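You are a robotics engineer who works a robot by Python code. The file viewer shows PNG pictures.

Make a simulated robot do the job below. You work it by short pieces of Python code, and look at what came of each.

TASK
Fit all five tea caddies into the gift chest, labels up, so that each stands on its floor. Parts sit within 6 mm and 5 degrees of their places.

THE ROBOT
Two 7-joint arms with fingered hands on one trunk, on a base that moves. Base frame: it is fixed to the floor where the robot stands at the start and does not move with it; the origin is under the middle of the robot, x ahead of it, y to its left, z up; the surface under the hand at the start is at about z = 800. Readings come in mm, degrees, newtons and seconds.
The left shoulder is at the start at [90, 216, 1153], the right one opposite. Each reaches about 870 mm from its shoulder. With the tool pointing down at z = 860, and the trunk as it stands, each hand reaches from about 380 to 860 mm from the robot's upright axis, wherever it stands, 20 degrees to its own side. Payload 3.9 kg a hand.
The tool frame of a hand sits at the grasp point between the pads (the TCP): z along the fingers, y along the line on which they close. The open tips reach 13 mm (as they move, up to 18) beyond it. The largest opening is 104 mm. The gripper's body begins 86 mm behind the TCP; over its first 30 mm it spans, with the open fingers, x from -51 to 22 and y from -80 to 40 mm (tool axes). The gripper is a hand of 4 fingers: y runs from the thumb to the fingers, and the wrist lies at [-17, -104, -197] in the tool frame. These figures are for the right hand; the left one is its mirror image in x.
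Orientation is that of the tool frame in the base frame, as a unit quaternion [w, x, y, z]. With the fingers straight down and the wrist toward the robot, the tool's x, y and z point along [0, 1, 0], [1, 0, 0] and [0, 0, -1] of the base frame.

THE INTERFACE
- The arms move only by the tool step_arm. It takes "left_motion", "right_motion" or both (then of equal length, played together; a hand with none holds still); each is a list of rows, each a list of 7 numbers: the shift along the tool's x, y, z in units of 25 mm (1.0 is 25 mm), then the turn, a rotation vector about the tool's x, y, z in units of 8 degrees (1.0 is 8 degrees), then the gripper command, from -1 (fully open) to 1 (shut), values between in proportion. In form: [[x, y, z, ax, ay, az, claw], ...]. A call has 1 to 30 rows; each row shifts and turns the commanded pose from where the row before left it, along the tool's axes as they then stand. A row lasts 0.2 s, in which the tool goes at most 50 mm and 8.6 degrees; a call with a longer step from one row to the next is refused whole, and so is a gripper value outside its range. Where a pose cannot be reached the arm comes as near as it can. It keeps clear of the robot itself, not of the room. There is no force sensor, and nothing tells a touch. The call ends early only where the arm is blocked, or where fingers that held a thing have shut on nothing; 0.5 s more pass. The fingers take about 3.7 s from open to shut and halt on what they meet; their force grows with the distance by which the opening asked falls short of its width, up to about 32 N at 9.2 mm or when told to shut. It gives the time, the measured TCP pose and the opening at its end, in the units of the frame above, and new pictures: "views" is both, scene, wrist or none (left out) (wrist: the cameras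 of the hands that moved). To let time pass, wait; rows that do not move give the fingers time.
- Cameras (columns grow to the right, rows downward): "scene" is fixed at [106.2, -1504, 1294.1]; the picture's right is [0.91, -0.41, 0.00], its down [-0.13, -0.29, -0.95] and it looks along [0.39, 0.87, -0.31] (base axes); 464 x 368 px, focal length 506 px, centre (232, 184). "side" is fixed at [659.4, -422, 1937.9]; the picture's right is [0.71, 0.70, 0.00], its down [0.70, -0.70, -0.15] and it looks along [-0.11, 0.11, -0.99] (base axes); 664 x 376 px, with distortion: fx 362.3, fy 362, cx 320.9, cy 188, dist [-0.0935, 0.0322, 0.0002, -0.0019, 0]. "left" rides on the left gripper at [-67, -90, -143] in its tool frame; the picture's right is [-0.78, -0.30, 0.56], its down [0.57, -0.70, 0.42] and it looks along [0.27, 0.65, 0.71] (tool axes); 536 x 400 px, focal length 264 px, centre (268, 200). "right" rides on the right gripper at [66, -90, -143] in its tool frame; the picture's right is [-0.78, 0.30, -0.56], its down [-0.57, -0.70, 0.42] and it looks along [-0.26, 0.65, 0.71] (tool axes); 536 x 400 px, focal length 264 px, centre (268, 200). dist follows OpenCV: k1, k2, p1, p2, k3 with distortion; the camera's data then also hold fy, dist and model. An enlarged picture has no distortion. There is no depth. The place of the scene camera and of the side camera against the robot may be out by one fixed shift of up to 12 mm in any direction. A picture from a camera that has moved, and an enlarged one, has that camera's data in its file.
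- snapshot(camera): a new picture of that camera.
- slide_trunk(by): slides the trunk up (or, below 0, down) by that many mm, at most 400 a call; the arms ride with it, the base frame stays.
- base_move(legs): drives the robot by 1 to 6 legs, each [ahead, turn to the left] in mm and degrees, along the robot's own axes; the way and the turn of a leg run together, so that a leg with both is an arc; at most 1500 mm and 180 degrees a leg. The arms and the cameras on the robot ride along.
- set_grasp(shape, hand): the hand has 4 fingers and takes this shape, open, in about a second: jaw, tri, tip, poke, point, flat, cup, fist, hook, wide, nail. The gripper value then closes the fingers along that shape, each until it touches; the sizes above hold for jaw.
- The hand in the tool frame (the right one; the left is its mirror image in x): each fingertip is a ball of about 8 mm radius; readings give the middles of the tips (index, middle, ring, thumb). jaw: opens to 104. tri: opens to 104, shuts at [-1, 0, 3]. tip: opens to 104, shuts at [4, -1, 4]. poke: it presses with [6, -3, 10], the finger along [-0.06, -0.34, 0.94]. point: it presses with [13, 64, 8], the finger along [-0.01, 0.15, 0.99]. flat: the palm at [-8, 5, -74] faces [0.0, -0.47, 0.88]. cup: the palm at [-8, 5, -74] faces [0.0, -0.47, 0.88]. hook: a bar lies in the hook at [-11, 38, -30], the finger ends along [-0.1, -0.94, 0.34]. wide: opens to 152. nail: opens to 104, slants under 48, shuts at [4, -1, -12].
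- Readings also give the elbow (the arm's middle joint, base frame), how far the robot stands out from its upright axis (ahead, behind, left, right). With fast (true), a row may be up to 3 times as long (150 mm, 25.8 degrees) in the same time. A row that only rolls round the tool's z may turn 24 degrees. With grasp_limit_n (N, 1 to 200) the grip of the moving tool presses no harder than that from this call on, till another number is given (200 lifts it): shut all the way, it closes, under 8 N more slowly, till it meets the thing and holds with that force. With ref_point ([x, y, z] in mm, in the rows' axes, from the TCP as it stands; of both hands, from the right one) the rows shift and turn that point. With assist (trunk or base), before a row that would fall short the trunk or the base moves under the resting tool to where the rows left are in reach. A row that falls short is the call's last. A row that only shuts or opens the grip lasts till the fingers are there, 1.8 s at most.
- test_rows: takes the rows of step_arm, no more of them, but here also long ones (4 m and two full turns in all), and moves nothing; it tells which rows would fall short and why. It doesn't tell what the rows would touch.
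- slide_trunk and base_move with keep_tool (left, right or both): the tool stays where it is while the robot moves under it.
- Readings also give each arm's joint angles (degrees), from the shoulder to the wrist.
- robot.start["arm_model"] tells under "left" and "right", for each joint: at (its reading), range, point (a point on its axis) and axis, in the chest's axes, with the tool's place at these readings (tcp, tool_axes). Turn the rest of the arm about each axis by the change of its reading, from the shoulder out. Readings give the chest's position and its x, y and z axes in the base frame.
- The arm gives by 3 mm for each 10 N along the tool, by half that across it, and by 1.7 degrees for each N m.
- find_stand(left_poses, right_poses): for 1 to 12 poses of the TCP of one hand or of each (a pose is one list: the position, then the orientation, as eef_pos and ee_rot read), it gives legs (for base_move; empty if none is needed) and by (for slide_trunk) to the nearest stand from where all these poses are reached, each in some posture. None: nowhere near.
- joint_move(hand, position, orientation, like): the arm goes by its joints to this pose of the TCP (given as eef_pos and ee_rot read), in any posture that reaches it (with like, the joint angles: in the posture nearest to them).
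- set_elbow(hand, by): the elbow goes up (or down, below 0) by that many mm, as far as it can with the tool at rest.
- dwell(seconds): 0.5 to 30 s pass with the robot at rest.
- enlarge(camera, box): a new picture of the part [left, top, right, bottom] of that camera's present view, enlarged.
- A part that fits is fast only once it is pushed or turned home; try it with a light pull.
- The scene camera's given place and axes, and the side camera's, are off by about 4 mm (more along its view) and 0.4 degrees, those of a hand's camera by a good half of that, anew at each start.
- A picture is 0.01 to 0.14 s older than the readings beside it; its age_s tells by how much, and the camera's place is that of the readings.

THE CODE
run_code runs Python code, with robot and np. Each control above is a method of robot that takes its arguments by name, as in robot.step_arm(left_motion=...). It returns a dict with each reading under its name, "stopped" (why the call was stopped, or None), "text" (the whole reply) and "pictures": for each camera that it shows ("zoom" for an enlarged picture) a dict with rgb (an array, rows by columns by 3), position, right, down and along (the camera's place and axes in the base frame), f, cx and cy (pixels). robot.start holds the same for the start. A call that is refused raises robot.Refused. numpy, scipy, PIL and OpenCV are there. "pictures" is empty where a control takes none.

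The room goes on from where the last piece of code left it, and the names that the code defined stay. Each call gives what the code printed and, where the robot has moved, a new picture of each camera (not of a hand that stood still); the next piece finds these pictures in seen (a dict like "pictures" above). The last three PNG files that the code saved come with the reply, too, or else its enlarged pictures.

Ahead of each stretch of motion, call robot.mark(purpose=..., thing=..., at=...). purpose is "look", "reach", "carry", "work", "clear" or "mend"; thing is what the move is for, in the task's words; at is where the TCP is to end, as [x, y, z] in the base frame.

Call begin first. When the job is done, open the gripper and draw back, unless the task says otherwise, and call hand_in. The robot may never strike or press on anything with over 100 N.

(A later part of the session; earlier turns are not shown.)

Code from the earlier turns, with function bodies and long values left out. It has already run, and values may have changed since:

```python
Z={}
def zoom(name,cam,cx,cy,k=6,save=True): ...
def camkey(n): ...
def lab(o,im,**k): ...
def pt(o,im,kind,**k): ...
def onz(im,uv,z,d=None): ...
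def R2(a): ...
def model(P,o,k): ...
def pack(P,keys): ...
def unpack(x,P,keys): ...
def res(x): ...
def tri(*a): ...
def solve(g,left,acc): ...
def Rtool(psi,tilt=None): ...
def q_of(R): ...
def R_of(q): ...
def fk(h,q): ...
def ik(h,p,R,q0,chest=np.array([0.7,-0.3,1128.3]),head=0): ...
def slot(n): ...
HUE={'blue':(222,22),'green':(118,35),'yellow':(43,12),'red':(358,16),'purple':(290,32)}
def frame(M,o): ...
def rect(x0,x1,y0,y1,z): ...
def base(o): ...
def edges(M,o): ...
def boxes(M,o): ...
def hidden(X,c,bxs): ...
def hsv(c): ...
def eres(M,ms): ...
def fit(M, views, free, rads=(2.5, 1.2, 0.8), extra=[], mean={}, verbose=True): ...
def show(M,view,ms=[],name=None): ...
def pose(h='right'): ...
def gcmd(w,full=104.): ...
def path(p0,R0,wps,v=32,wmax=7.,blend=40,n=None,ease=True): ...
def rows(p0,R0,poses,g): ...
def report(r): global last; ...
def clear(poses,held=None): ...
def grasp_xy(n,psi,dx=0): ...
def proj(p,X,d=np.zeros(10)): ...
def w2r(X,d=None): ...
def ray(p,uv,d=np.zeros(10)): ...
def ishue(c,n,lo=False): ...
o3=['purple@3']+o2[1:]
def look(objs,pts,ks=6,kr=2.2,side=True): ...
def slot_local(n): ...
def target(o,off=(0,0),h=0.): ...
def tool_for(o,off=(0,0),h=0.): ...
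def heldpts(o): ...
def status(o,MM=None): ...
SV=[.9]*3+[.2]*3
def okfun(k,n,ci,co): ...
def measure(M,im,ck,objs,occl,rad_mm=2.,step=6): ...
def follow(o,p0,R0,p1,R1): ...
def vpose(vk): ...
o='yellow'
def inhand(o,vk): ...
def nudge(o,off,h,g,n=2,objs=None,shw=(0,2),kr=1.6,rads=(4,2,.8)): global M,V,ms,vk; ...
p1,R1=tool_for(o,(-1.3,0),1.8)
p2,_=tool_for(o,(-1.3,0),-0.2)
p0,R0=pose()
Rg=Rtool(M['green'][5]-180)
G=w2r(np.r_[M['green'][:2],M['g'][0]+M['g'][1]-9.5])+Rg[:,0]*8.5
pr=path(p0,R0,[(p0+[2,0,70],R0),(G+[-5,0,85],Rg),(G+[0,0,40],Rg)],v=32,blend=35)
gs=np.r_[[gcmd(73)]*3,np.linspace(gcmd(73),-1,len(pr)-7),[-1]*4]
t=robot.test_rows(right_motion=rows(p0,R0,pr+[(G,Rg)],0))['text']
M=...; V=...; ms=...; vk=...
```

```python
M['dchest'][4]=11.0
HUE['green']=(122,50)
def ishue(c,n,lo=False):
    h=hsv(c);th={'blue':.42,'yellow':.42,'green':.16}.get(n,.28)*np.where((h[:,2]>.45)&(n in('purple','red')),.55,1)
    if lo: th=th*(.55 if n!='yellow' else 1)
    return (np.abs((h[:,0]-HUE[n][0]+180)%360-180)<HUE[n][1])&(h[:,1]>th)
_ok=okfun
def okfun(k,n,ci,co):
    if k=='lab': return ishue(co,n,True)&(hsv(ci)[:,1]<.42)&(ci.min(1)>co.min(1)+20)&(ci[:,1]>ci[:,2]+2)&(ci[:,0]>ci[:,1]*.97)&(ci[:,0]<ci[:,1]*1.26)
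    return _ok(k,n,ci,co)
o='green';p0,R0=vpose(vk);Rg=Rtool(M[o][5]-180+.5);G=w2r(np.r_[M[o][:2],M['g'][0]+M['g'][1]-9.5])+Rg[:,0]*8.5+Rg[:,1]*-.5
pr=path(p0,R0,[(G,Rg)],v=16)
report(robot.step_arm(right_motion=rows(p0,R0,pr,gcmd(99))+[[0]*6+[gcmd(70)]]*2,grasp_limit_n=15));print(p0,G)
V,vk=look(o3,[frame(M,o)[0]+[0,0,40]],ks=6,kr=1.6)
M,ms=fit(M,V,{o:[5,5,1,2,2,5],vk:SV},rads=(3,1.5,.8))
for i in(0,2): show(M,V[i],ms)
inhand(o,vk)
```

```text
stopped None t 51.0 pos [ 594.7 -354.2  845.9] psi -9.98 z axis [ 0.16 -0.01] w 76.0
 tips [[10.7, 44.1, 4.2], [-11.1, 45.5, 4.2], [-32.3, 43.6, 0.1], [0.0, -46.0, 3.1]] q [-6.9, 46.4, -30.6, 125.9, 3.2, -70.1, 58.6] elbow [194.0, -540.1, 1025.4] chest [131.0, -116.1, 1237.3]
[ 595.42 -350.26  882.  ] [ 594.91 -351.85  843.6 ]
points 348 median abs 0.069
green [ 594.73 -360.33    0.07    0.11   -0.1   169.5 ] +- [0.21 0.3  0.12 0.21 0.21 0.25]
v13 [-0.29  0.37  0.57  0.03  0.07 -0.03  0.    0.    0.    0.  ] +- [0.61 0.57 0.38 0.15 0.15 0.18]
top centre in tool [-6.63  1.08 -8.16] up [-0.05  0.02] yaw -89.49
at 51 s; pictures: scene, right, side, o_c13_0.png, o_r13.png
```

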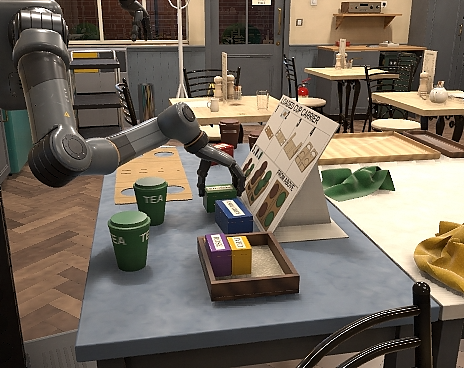

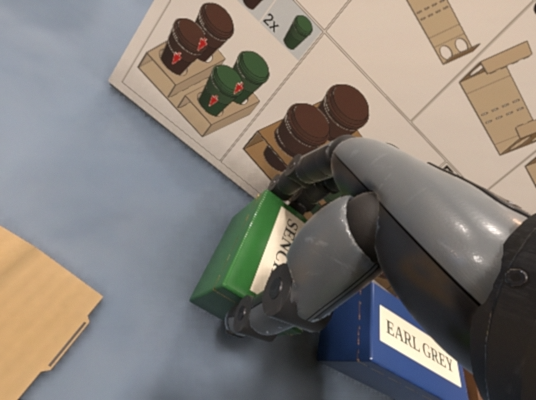

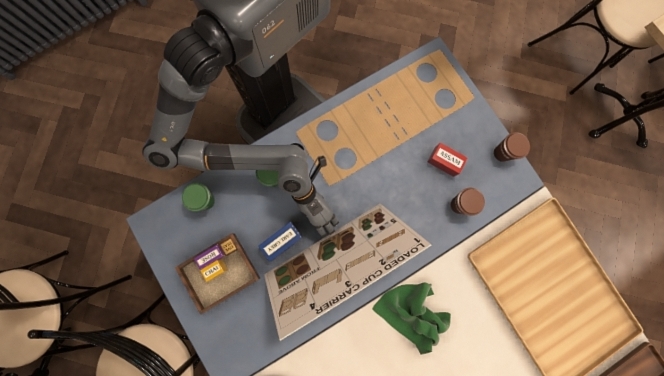

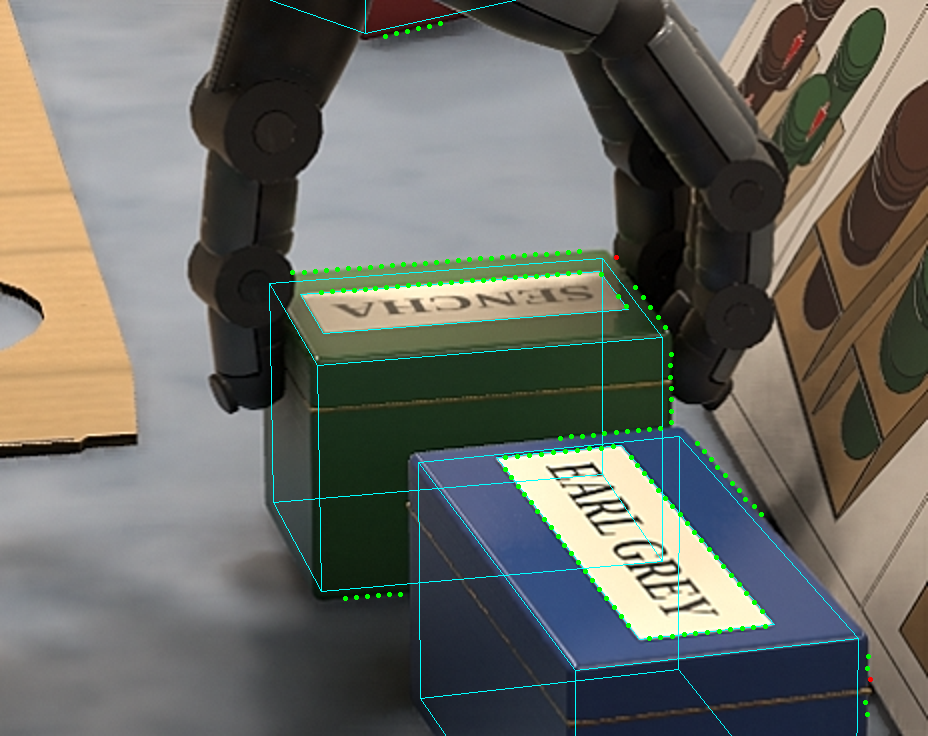

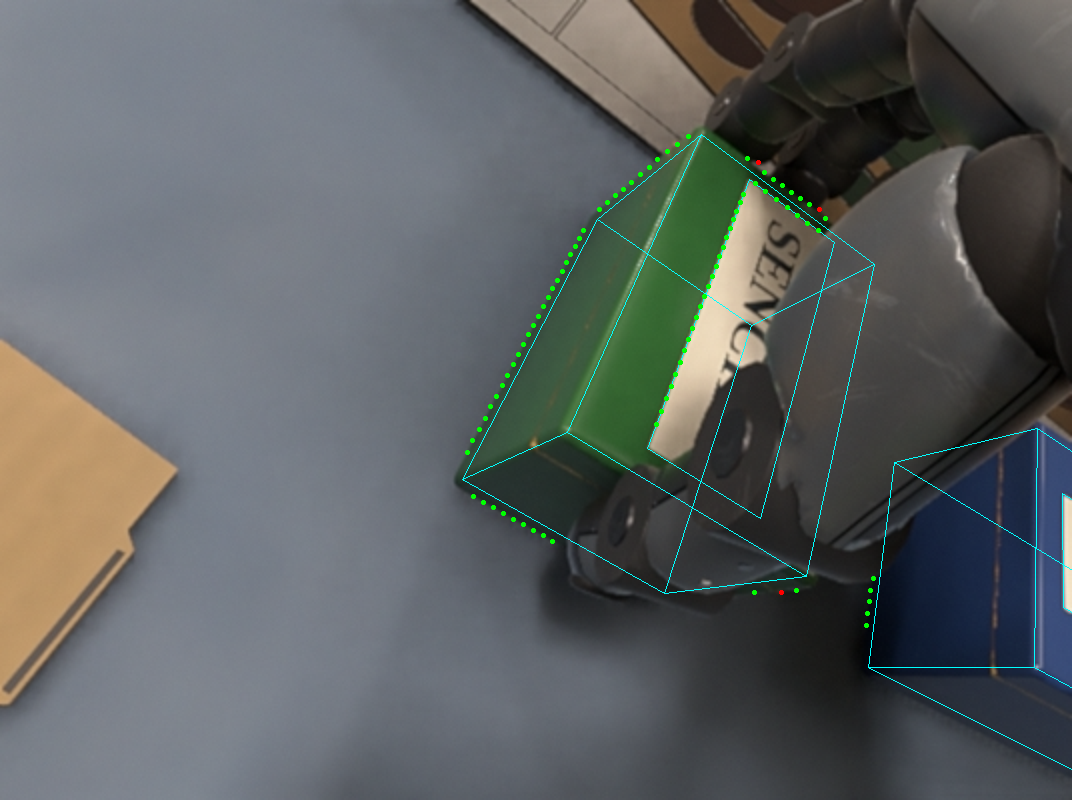

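```python
p0,R0=pose();p1,R1=tool_for(o,(4,-8),42);zc=p0[2]+92
pr=path(p0,R0,[((p0[0],p0[1],zc),R0),((p1[0]-1,p1[1]-4,zc),R1),(p1,R1)],v=28,blend=25)
print(len(pr),clear(pr,heldpts(o)))
def gaps(poses,o,others):
    hp=heldpts(o);out=[]
    for p,R in poses:
        X=hp@R.T+p;d=1e9
        for b in others:
            for t,Rb,l,u in boxes(M,b):
                Y=(X-t)@Rb;d=min(d,np.linalg.norm(np.maximum(0,np.maximum(l-Y,Y-u)),axis=1).min())
        out.append(d)
    return np.array(out).round()
print(gaps(pr,o,[b for b in o3 if b!=o]))
rr=rows(p0,R0,pr,gcmd(70));t=robot.test_rows(right_motion=rr)['text'];print(t)
if 'short' not in t and gaps(pr,o,[b for b in o3 if b!=o]).min()>7:
    robot.mark(purpose='carry',thing='SENCHA tea caddy',at=[float(v) for v in tool_for(o)[0]])
    report(robot.step_arm(right_motion=rr));print(p1);follow(o,p0,R0,p1,R1)
    V,vk=look(o3,[frame(M,o)[0]+[0,0,10]],ks=4.5,kr=1.6)
    M,ms=fit(M,V,{o:[5,5,5,3,3,3],vk:SV},rads=(5,2.5,1.2,.8));status(o);inhand(o,vk)
    for v in V: show(M,v,ms)
```

```text
23 [ 22.  31.  44.  57.  64.  66.  68.  70.  72.  74.  76.  78.  79.  82.  87.  97. 103. 111. 122. 136. 140. 136. 135.]
[56. 56. 56. 60. 54. 40. 37. 37. 37. 37. 37. 37. 37. 35. 26. 26. 26. 26. 26. 26. 18. 10.  9.]
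every row is in reach
right fingertips at the last pose, as now bent (base frame): [[508.0, -759.0, 892.0], [504.0, -781.0, 892.0], [499.0, -802.0, 896.0], [418.0, -750.0, 893.0]]
stopped None t 56.0 pos [ 462.9 -759.7  894.5] psi -13.07 z axis [-0.09 -0.07] w 75.4
 tips [[10.7, 44.1, 4.2], [-10.7, 44.3, 4.4], [-33.4, 44.2, 0.9], [1.4, -45.9, 3.3]] q [-43.1, 54.4, 34.0, 105.9, 68.6, -49.4, -4.8] elbow [57.4, -569.8, 1127.9] chest [131.2, -116.5, 1237.0]
[ 461.01 -760.02  898.82]
points 961 median abs 0.096
green [ 460.84 -765.48   50.76    0.78   -0.02  165.87] +- [0.12 0.14 0.06 0.15 0.13 0.15]
v14 [-0.01  0.48 -0.45 -0.04 -0.14  0.06  0.    0.    0.    0.  ] +- [0.38 0.34 0.18 0.09 0.11 0.06]
green off [ 4.32 -7.24] h 39.76 yaw -0.57 lean [ 0.16 -0.76] x [-65.31  14.04] y [-96.77 -37.53]
top centre in tool [-6.93  0.05 -8.93] up [-0.98  0.18] yaw -88.94
at 56 s; pictures: scene, right, side, o_c14_0.png, o_s14_0.png, o_r14.png
```

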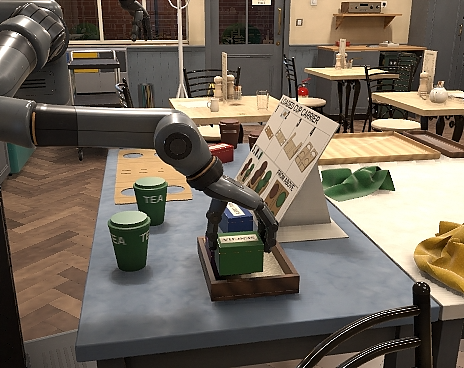

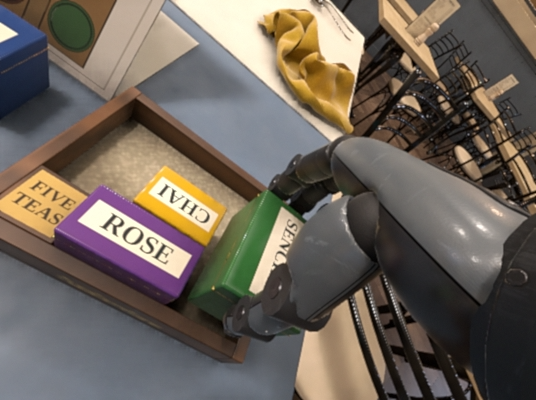

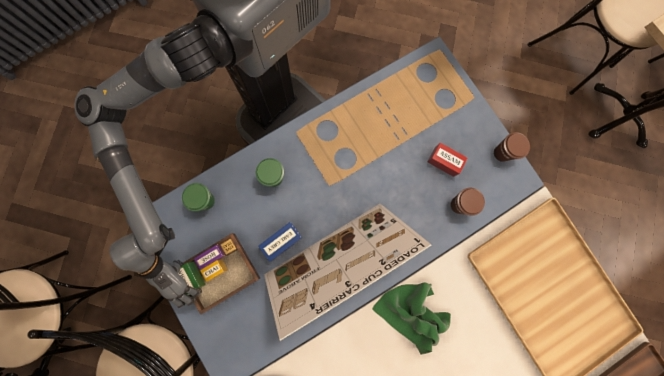

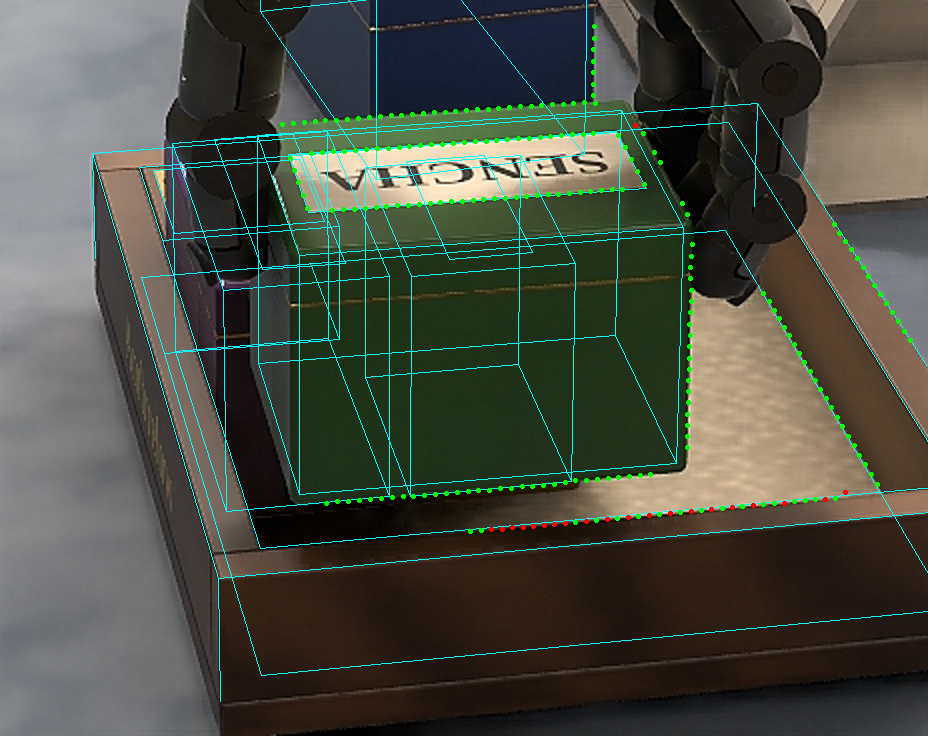

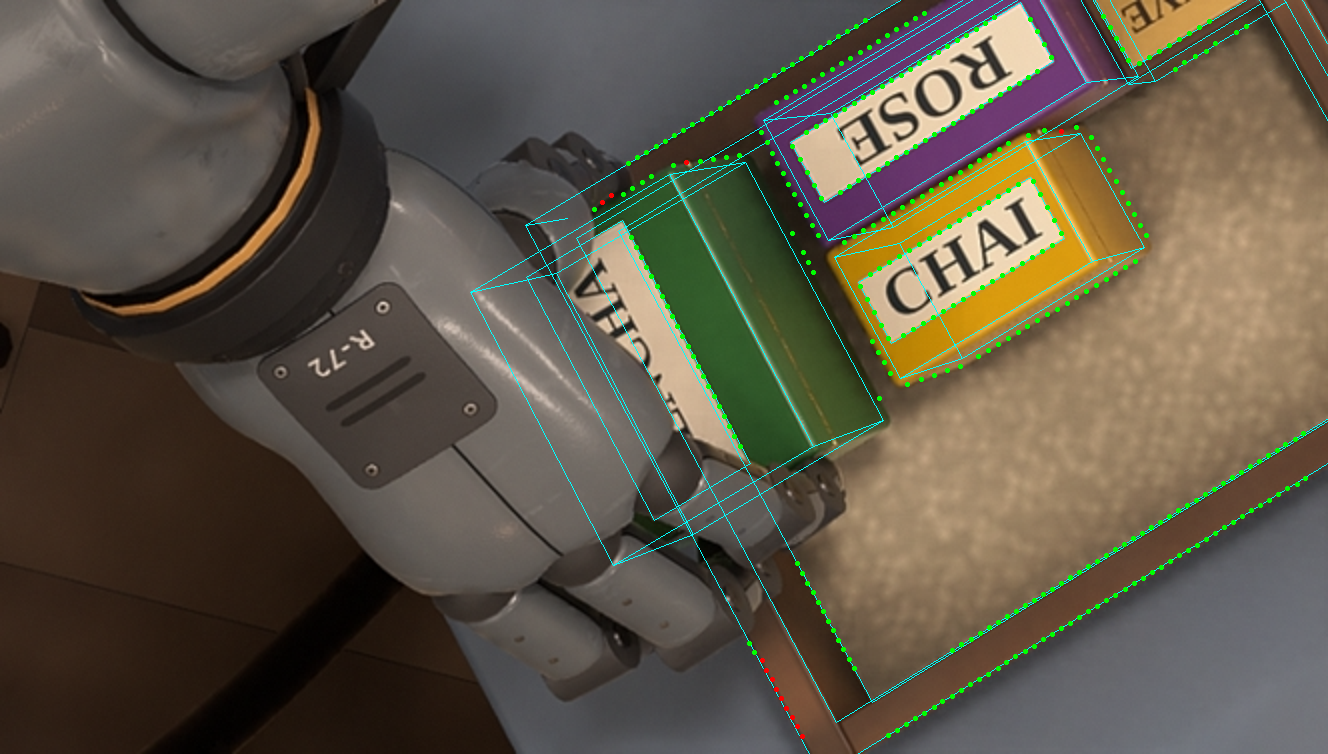

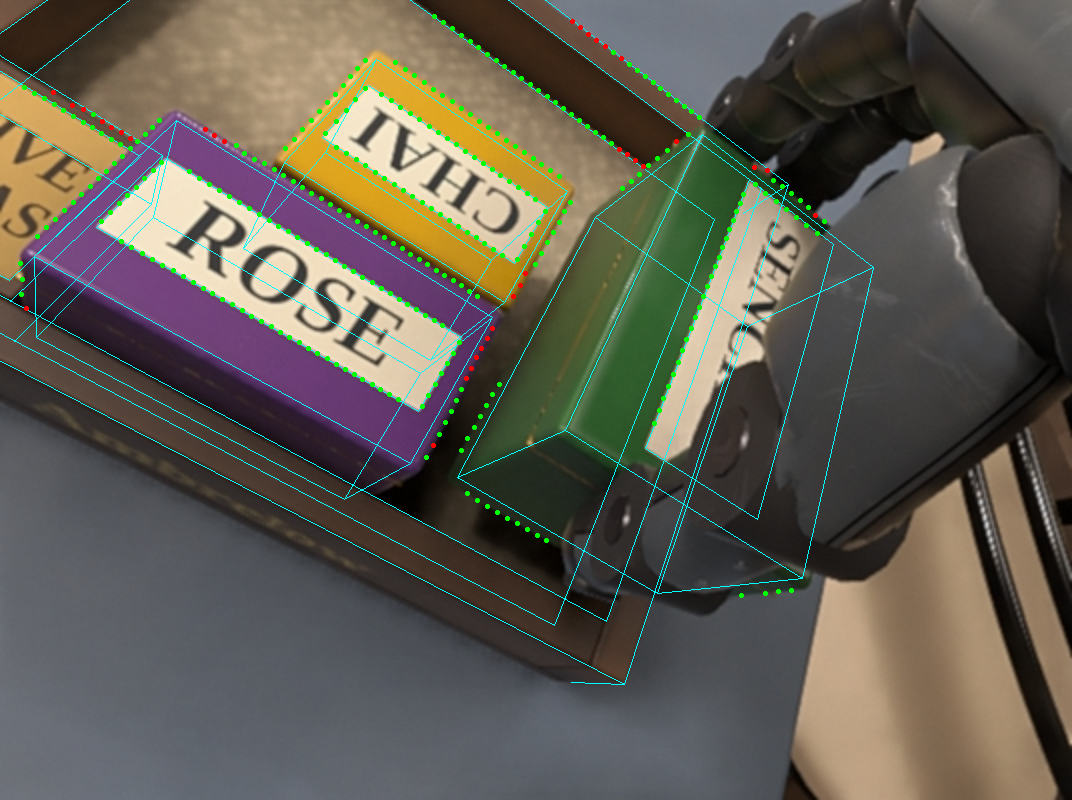

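```python
nudge(o,(1.5,-.4),32,gcmd(70),rads=(2.5,1.2,.8))
```

```text
stopped None t 56.6 pos [ 461.  -753.1  886.5] psi -12.34 z axis [ 0.32 -0.77] w 75.4
 tips [[10.7, 44.1, 4.2], [-10.7, 44.3, 4.4], [-33.4, 44.2, 0.9], [-0.5, -46.2, 2.7]] q [-43.6, 53.3, 32.9, 107.2, 66.9, -48.1, -4.8] elbow [52.7, -566.6, 1124.2] chest [131.0, -116.3, 1237.0]
aim [ 461.71 -751.75  886.65]
points 979 median abs 0.101
green [ 459.3  -759.04   42.56    0.16    0.03  167.65] +- [0.13 0.22 0.07 0.21 0.13 0.18]
v15 [ 1.12  0.26  1.33 -0.02 -0.21 -0.04  0.    0.    0.    0.  ] +- [0.4  0.35 0.18 0.1  0.11 0.06]
green off [ 1.31 -1.34] h 31.56 yaw 1.21 lean [ 0.07 -0.15] x [-68.63  11.35] y [-91.31 -31.2 ]
top centre in tool [-5.13 -1.28 -9.14] up [-0.94  0.69] yaw -90.1
at 57 s; pictures: scene, right, side, o_c15_0.png, o_r15.png
```

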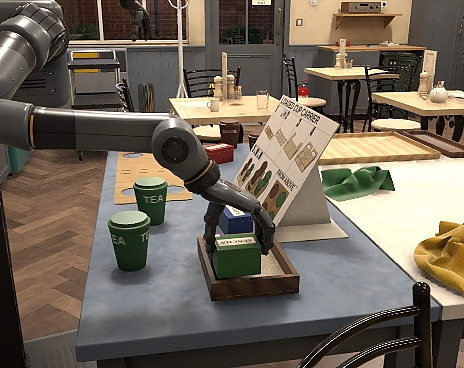

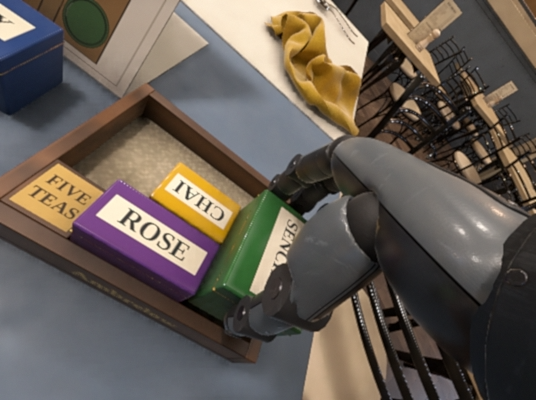

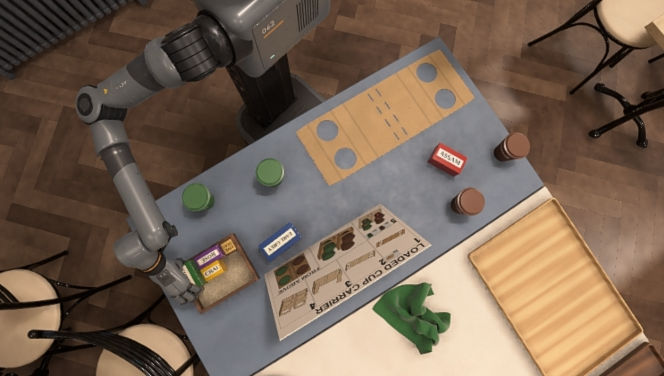

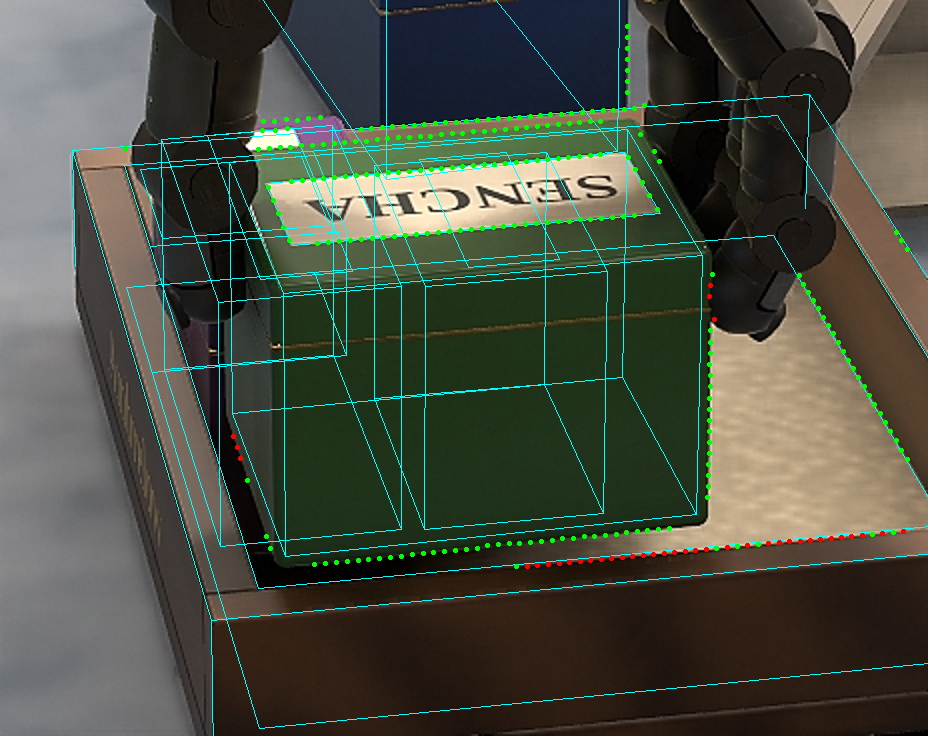

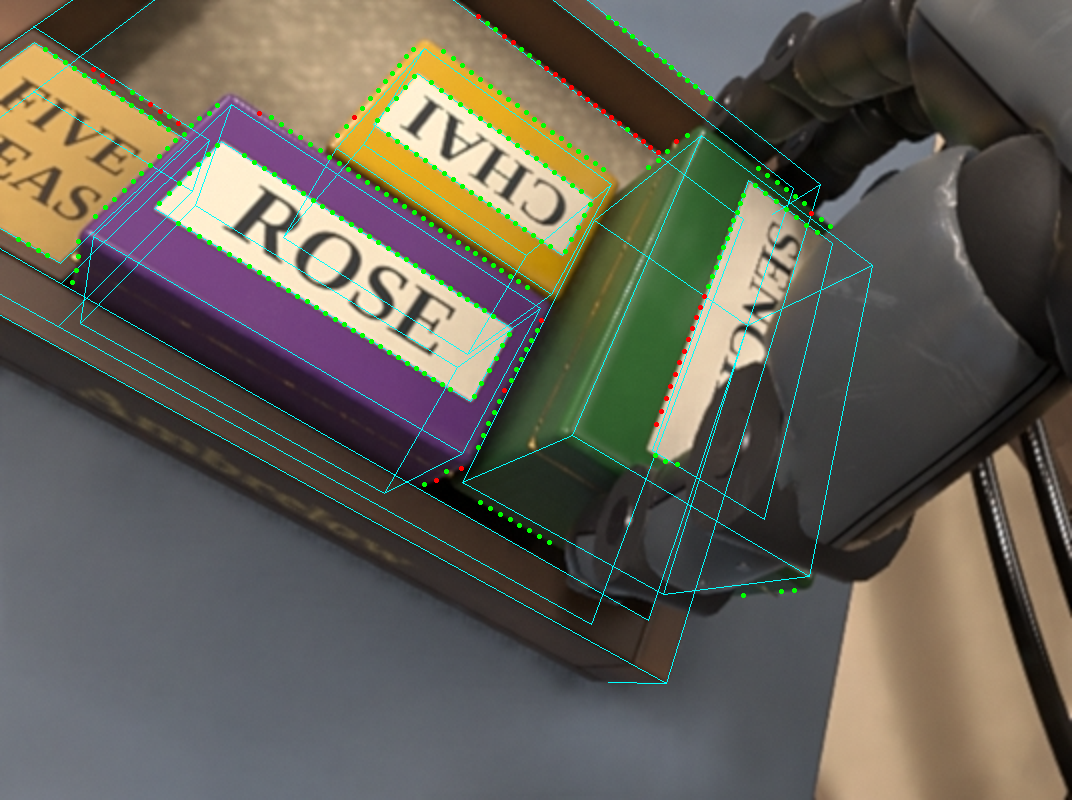

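```python
_measure=measure
def measure(M,im,ck,objs,occl,rad_mm=2.,step=6):
    out=_measure(M,im,ck,objs,occl,rad_mm,step)
    return [m for m in out if not(m[4]=='sil' and (im[0]=='s' or (im[0]=='r' and m[3]>=12)))]
show(M,V[1],ms,'before')
tt,_=target(o,(1.5,-.4));M[o]=np.r_[tt[:2],M['dchest'][4]+32,0,0,M['chest'][2]+180];M[vk][:]=0
M,ms=fit(M,V,{o:[3,3,3,2,2,2],vk:SV},rads=(2.5,1.5,1.,.8));status(o);inhand(o,vk)
for i in(1,2): show(M,V[i],ms)
```

```text
points 869 median abs 0.099
green [ 459.29 -759.02   42.56    0.15   -0.    167.72] +- [0.14 0.22 0.07 0.21 0.15 0.2 ]
v15 [ 1.23  0.13  1.41  0.01 -0.17 -0.03  0.    0.    0.    0.  ] +- [0.4  0.35 0.19 0.1  0.11 0.06]
green off [ 1.3  -1.32] h 31.56 yaw 1.28 lean [ 0.03 -0.15] x [-68.68  11.37] y [-91.34 -31.13]
top centre in tool [-5.11 -1.38 -9.17] up [-0.93  0.61] yaw -90.17
at 57 s; pictures: before.png, o_s15_0.png, o_r15.png
```

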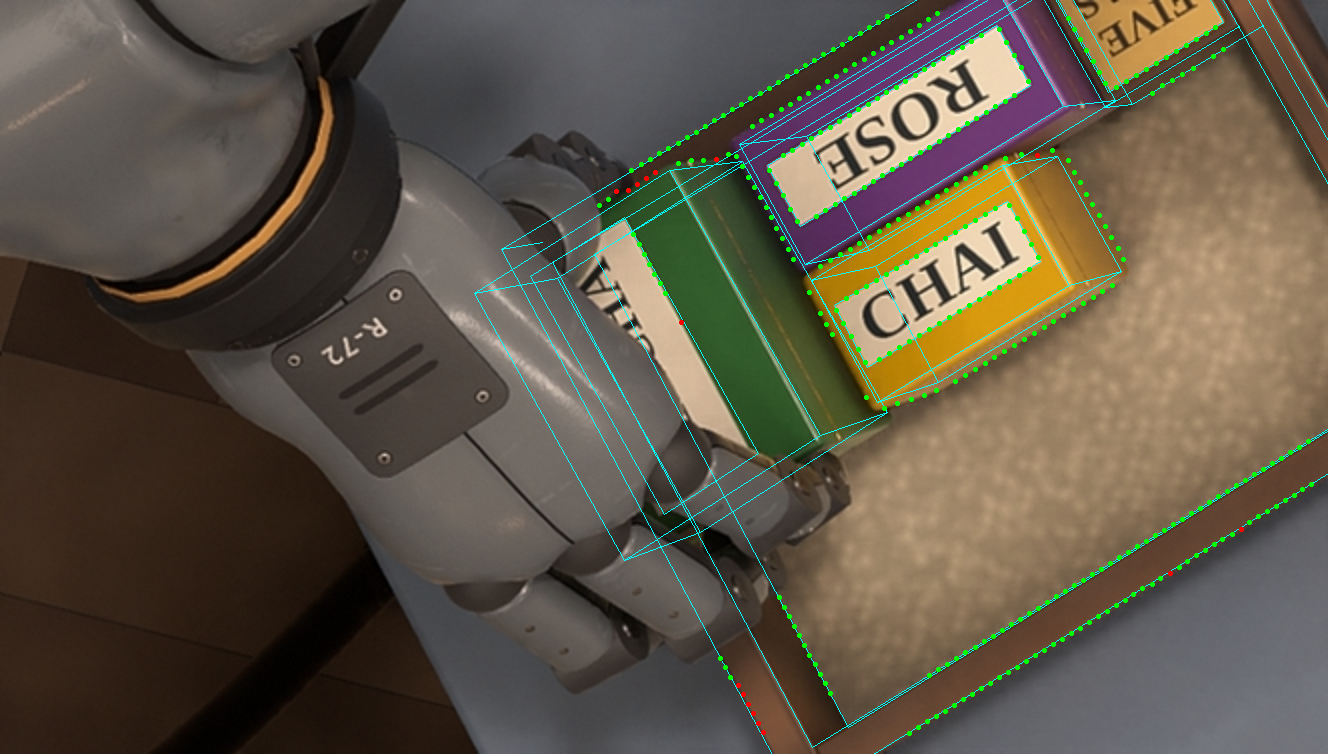

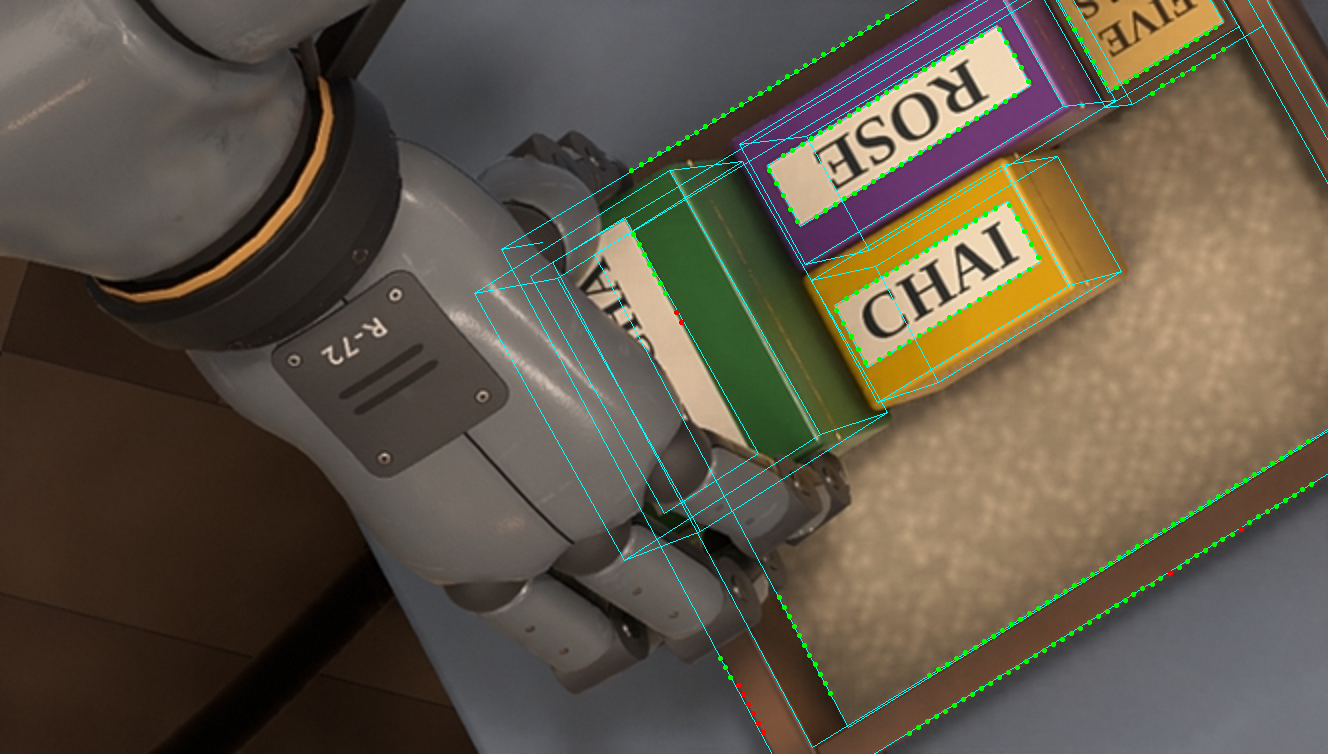

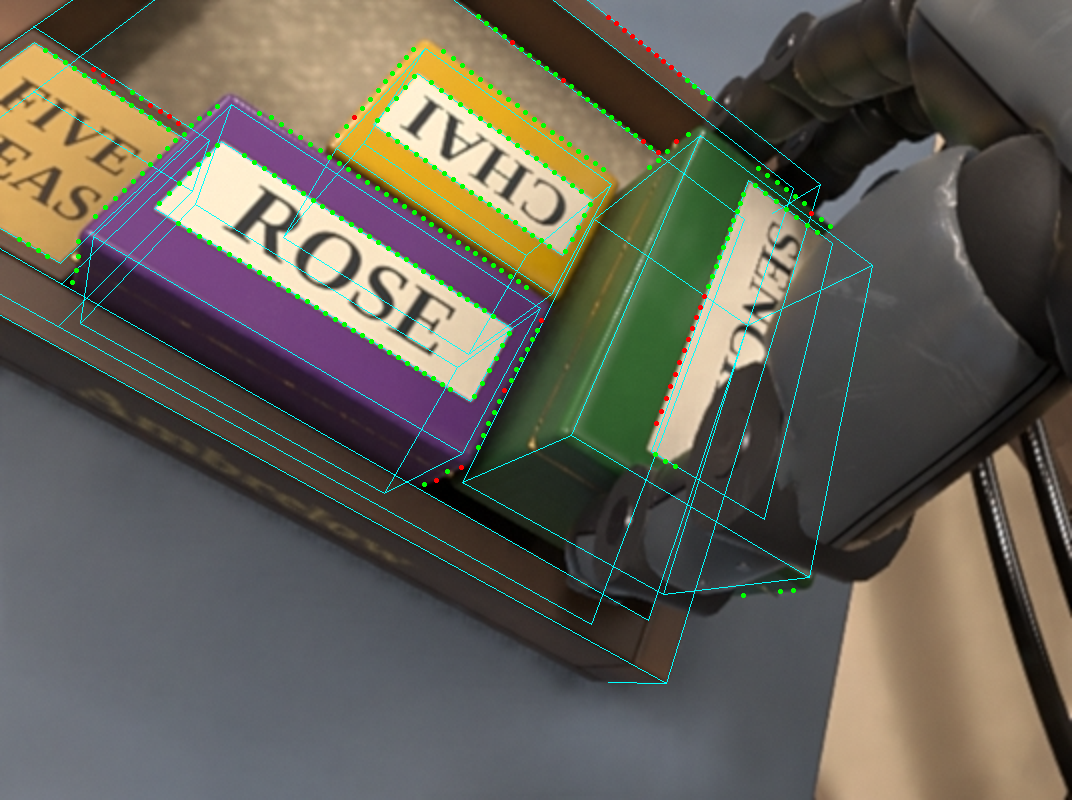

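```python
def resid(M,ms,o):
    mm=[m for m in ms if m[2]==o]
    for m,r in zip(mm,eres(M,mm)): print('  ',m[0],m[3],m[4],len(r),'mean %.2f first %.2f last %.2f'%(r.mean(),r[:3].mean(),r[-3:].mean()))
resid(M,ms,o)
SKIP=lambda m:False
def measure(M,im,ck,objs,occl,rad_mm=2.,step=6):
    out=_measure(M,im,ck,objs,occl,rad_mm,step)
    return [m for m in out if not(m[4]=='sil' and (im[0]=='s' or (im[0]=='r' and m[3]>=12))) and not SKIP(m)]
for SKIP in(lambda m:m[4]=='sil' and m[3]>=12,lambda m:m[4]=='sil',lambda m:m[4] not in('lab','clab')):
    Mx={k:v.copy() for k,v in M.items()};Mx[o]=np.r_[tt[:2],M['dchest'][4]+32,0,0,M['chest'][2]+180];Mx[vk][:]=0
    Mx,mx=fit(Mx,V,{o:[3,3,3,2,2,2],vk:SV},rads=(2.5,1.5,1.,.8));status(o,Mx);resid(Mx,mx,o)
```

```text
c15_0 0 lab 30 mean -0.01 first -0.02 last -0.00
   c15_0 1 lab 5 mean -0.06 first -0.15 last 0.04
   c15_0 2 lab 30 mean -0.04 first -0.05 last 0.00
   c15_0 3 lab 5 mean 0.09 first 0.01 last 0.17
   c15_0 4 sil 33 mean 0.04 first 0.03 last 0.11
   c15_0 7 sil 3 mean 0.14 first 0.14 last 0.14
   c15_0 11 sil 20 mean -0.04 first 0.06 last -0.34
   c15_0 13 sil 6 mean -0.34 first -0.62 last -0.06
   c15_0 14 sil 34 mean 0.09 first 0.12 last 0.07
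   s15_0 0 lab 9 mean -0.28 first -0.46 last -0.08
   r15 0 lab 23 mean 0.42 first -0.01 last 0.85
   r15 1 lab 3 mean 0.17 first 0.17 last 0.17
   r15 3 lab 7 mean -0.05 first -0.11 last 0.03
   r15 7 sil 9 mean -0.10 first -0.50 last 0.11
   r15 8 sil 5 mean 0.14 first -0.03 last 0.33
   r15 10 sil 3 mean 0.06 first 0.06 last 0.06
points 826 median abs 0.089
green [ 459.22 -759.01   42.58    0.18    0.11  167.74] +- [0.15 0.22 0.07 0.21 0.16 0.21]
v15 [ 1.05  0.35  1.34 -0.04 -0.23 -0.06  0.    0.    0.    0.  ] +- [0.4  0.36 0.2  0.1  0.12 0.06]
green off [ 1.23 -1.34] h 31.58 yaw 1.30 lean [ 0.15 -0.15] x [-68.76  11.31] y [-91.36 -31.13]
   c15_0 0 lab 30 mean -0.02 first 0.01 last -0.06
   c15_0 1 lab 5 mean 0.00 first -0.09 last 0.10
   c15_0 2 lab 30 mean -0.03 first -0.00 last -0.02
   c15_0 3 lab 5 mean 0.09 first -0.00 last 0.16
   c15_0 4 sil 33 mean 0.03 first 0.07 last 0.05
   c15_0 7 sil 3 mean 0.15 first 0.15 last 0.15
   c15_0 11 sil 20 mean -0.02 first 0.10 last -0.37
   s15_0 0 lab 9 mean -0.24 first -0.44 last -0.05
   r15 0 lab 23 mean 0.45 first -0.02 last 0.92
   r15 3 lab 7 mean -0.06 first -0.13 last 0.02
   r15 7 sil 9 mean -0.10 first -0.51 last 0.11
   r15 8 sil 5 mean 0.14 first -0.02 last 0.33
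   r15 10 sil 3 mean 0.10 first 0.10 last 0.10
points 646 median abs 0.084
green [ 459.18 -759.07   42.57    0.12    0.13  167.8 ] +- [0.18 0.31 0.07 0.28 0.17 0.24]
v15 [ 1.06  0.14  1.37  0.02 -0.22 -0.05  0.    0.    0.    0.  ] +- [0.42 0.37 0.23 0.11 0.12 0.06]
green off [ 1.2 -1.4] h 31.57 yaw 1.36 lean [ 0.15 -0.08] x [-68.82  11.32] y [-91.47 -31.15]
   c15_0 0 lab 30 mean -0.01 first 0.02 last -0.04
   c15_0 1 lab 5 mean -0.02 first -0.12 last 0.09
   c15_0 2 lab 30 mean -0.03 first -0.00 last -0.02
   c15_0 3 lab 5 mean 0.10 first 0.01 last 0.18
   s15_0 0 lab 9 mean -0.23 first -0.43 last -0.02
   r15 0 lab 23 mean 0.45 first -0.05 last 0.96
   r15 1 lab 3 mean 0.12 first 0.12 last 0.12
   r15 3 lab 7 mean -0.04 first -0.12 last 0.04
points 364 median abs 0.053
green [ 459.18 -759.07   42.56    0.1     0.1   167.85] +- [0.18 0.31 0.07 0.28 0.17 0.24]
v15 [ 1.15  0.09  1.47  0.03 -0.18 -0.03  0.    0.    0.    0.  ] +- [0.44 0.43 0.23 0.13 0.13 0.06]
green off [ 1.21 -1.4 ] h 31.56 yaw 1.41 lean [ 0.12 -0.07] x [-68.84  11.34] y [-91.49 -31.12]
   c15_0 0 lab 30 mean -0.01 first 0.00 last -0.01
   c15_0 1 lab 5 mean -0.05 first -0.16 last 0.06
   c15_0 2 lab 30 mean -0.02 first -0.02 last 0.01
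   c15_0 3 lab 5 mean 0.12 first 0.02 last 0.20
   s15_0 0 lab 9 mean -0.24 first -0.45 last -0.03
   r15 0 lab 23 mean 0.46 first -0.04 last 0.96
   r15 1 lab 3 mean 0.16 first 0.16 last 0.16
   r15 3 lab 7 mean -0.03 first -0.12 last 0.06
at 57 s; pictures: none, as the robot has not moved
```

```python
SKIP=lambda m:False
M[o]=np.r_[tt[:2],M['dchest'][4]+32,0,0,M['chest'][2]+180]
V,vk=look(o3,[frame(M,o)[0]+[0,0,20]],ks=6,kr=1.6)
print([Z[v[0]]['age_s'] for v in V],Z['r15']['position'],Z[V[-1][0]]['position'])
M,ms=fit(M,V,{o:[3,3,3,2,2,2],vk:SV},rads=(2.5,1.5,1.,.8));status(o);inhand(o,vk);resid(M,ms,o)
for v in V: show(M,v,ms)
```

```text
[0.104, 0.127, 0.025] [ 385.1 -665.7 1029.3] [ 385.1 -665.7 1029.3]
points 881 median abs 0.094
green [ 459.34 -758.98   42.54    0.16   -0.04  167.68] +- [0.14 0.23 0.07 0.21 0.14 0.21]
v16 [ 1.27  0.13  1.41  0.01 -0.16 -0.03  0.    0.    0.    0.  ] +- [0.4  0.35 0.19 0.1  0.11 0.06]
green off [ 1.34 -1.27] h 31.54 yaw 1.24 lean [-0.   -0.16] x [-68.62  11.39] y [-91.26 -31.11]
top centre in tool [-5.07 -1.38 -9.16] up [-0.94  0.56] yaw -90.12
   c16_0 0 lab 35 mean -0.02 first -0.06 last -0.01
   c16_0 1 lab 6 mean -0.05 first -0.15 last 0.05
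   c16_0 2 lab 36 mean -0.05 first -0.06 last -0.03
   c16_0 3 lab 6 mean 0.07 first -0.05 last 0.18
   c16_0 4 sil 39 mean 0.04 first 0.02 last 0.12
   c16_0 7 sil 4 mean 0.16 first 0.28 last 0.12
   c16_0 11 sil 22 mean -0.05 first 0.16 last -0.38
   c16_0 13 sil 7 mean -0.19 first -0.44 last 0.08
   c16_0 14 sil 41 mean 0.12 first 0.11 last 0.12
   s16_0 0 lab 9 mean -0.33 first -0.50 last -0.14
   r16 0 lab 23 mean 0.38 first -0.01 last 0.78
   r16 1 lab 3 mean 0.17 first 0.17 last 0.17
   r16 3 lab 7 mean -0.04 first -0.11 last 0.02
   r16 7 sil 9 mean -0.10 first -0.49 last 0.11
   r16 8 sil 4 mean 0.22 first 0.25 last 0.33
   r16 10 sil 3 mean 0.07 first 0.07 last 0.07
at 57 s; pictures: o_c16_0.png, o_s16_0.png, o_r16.png
```

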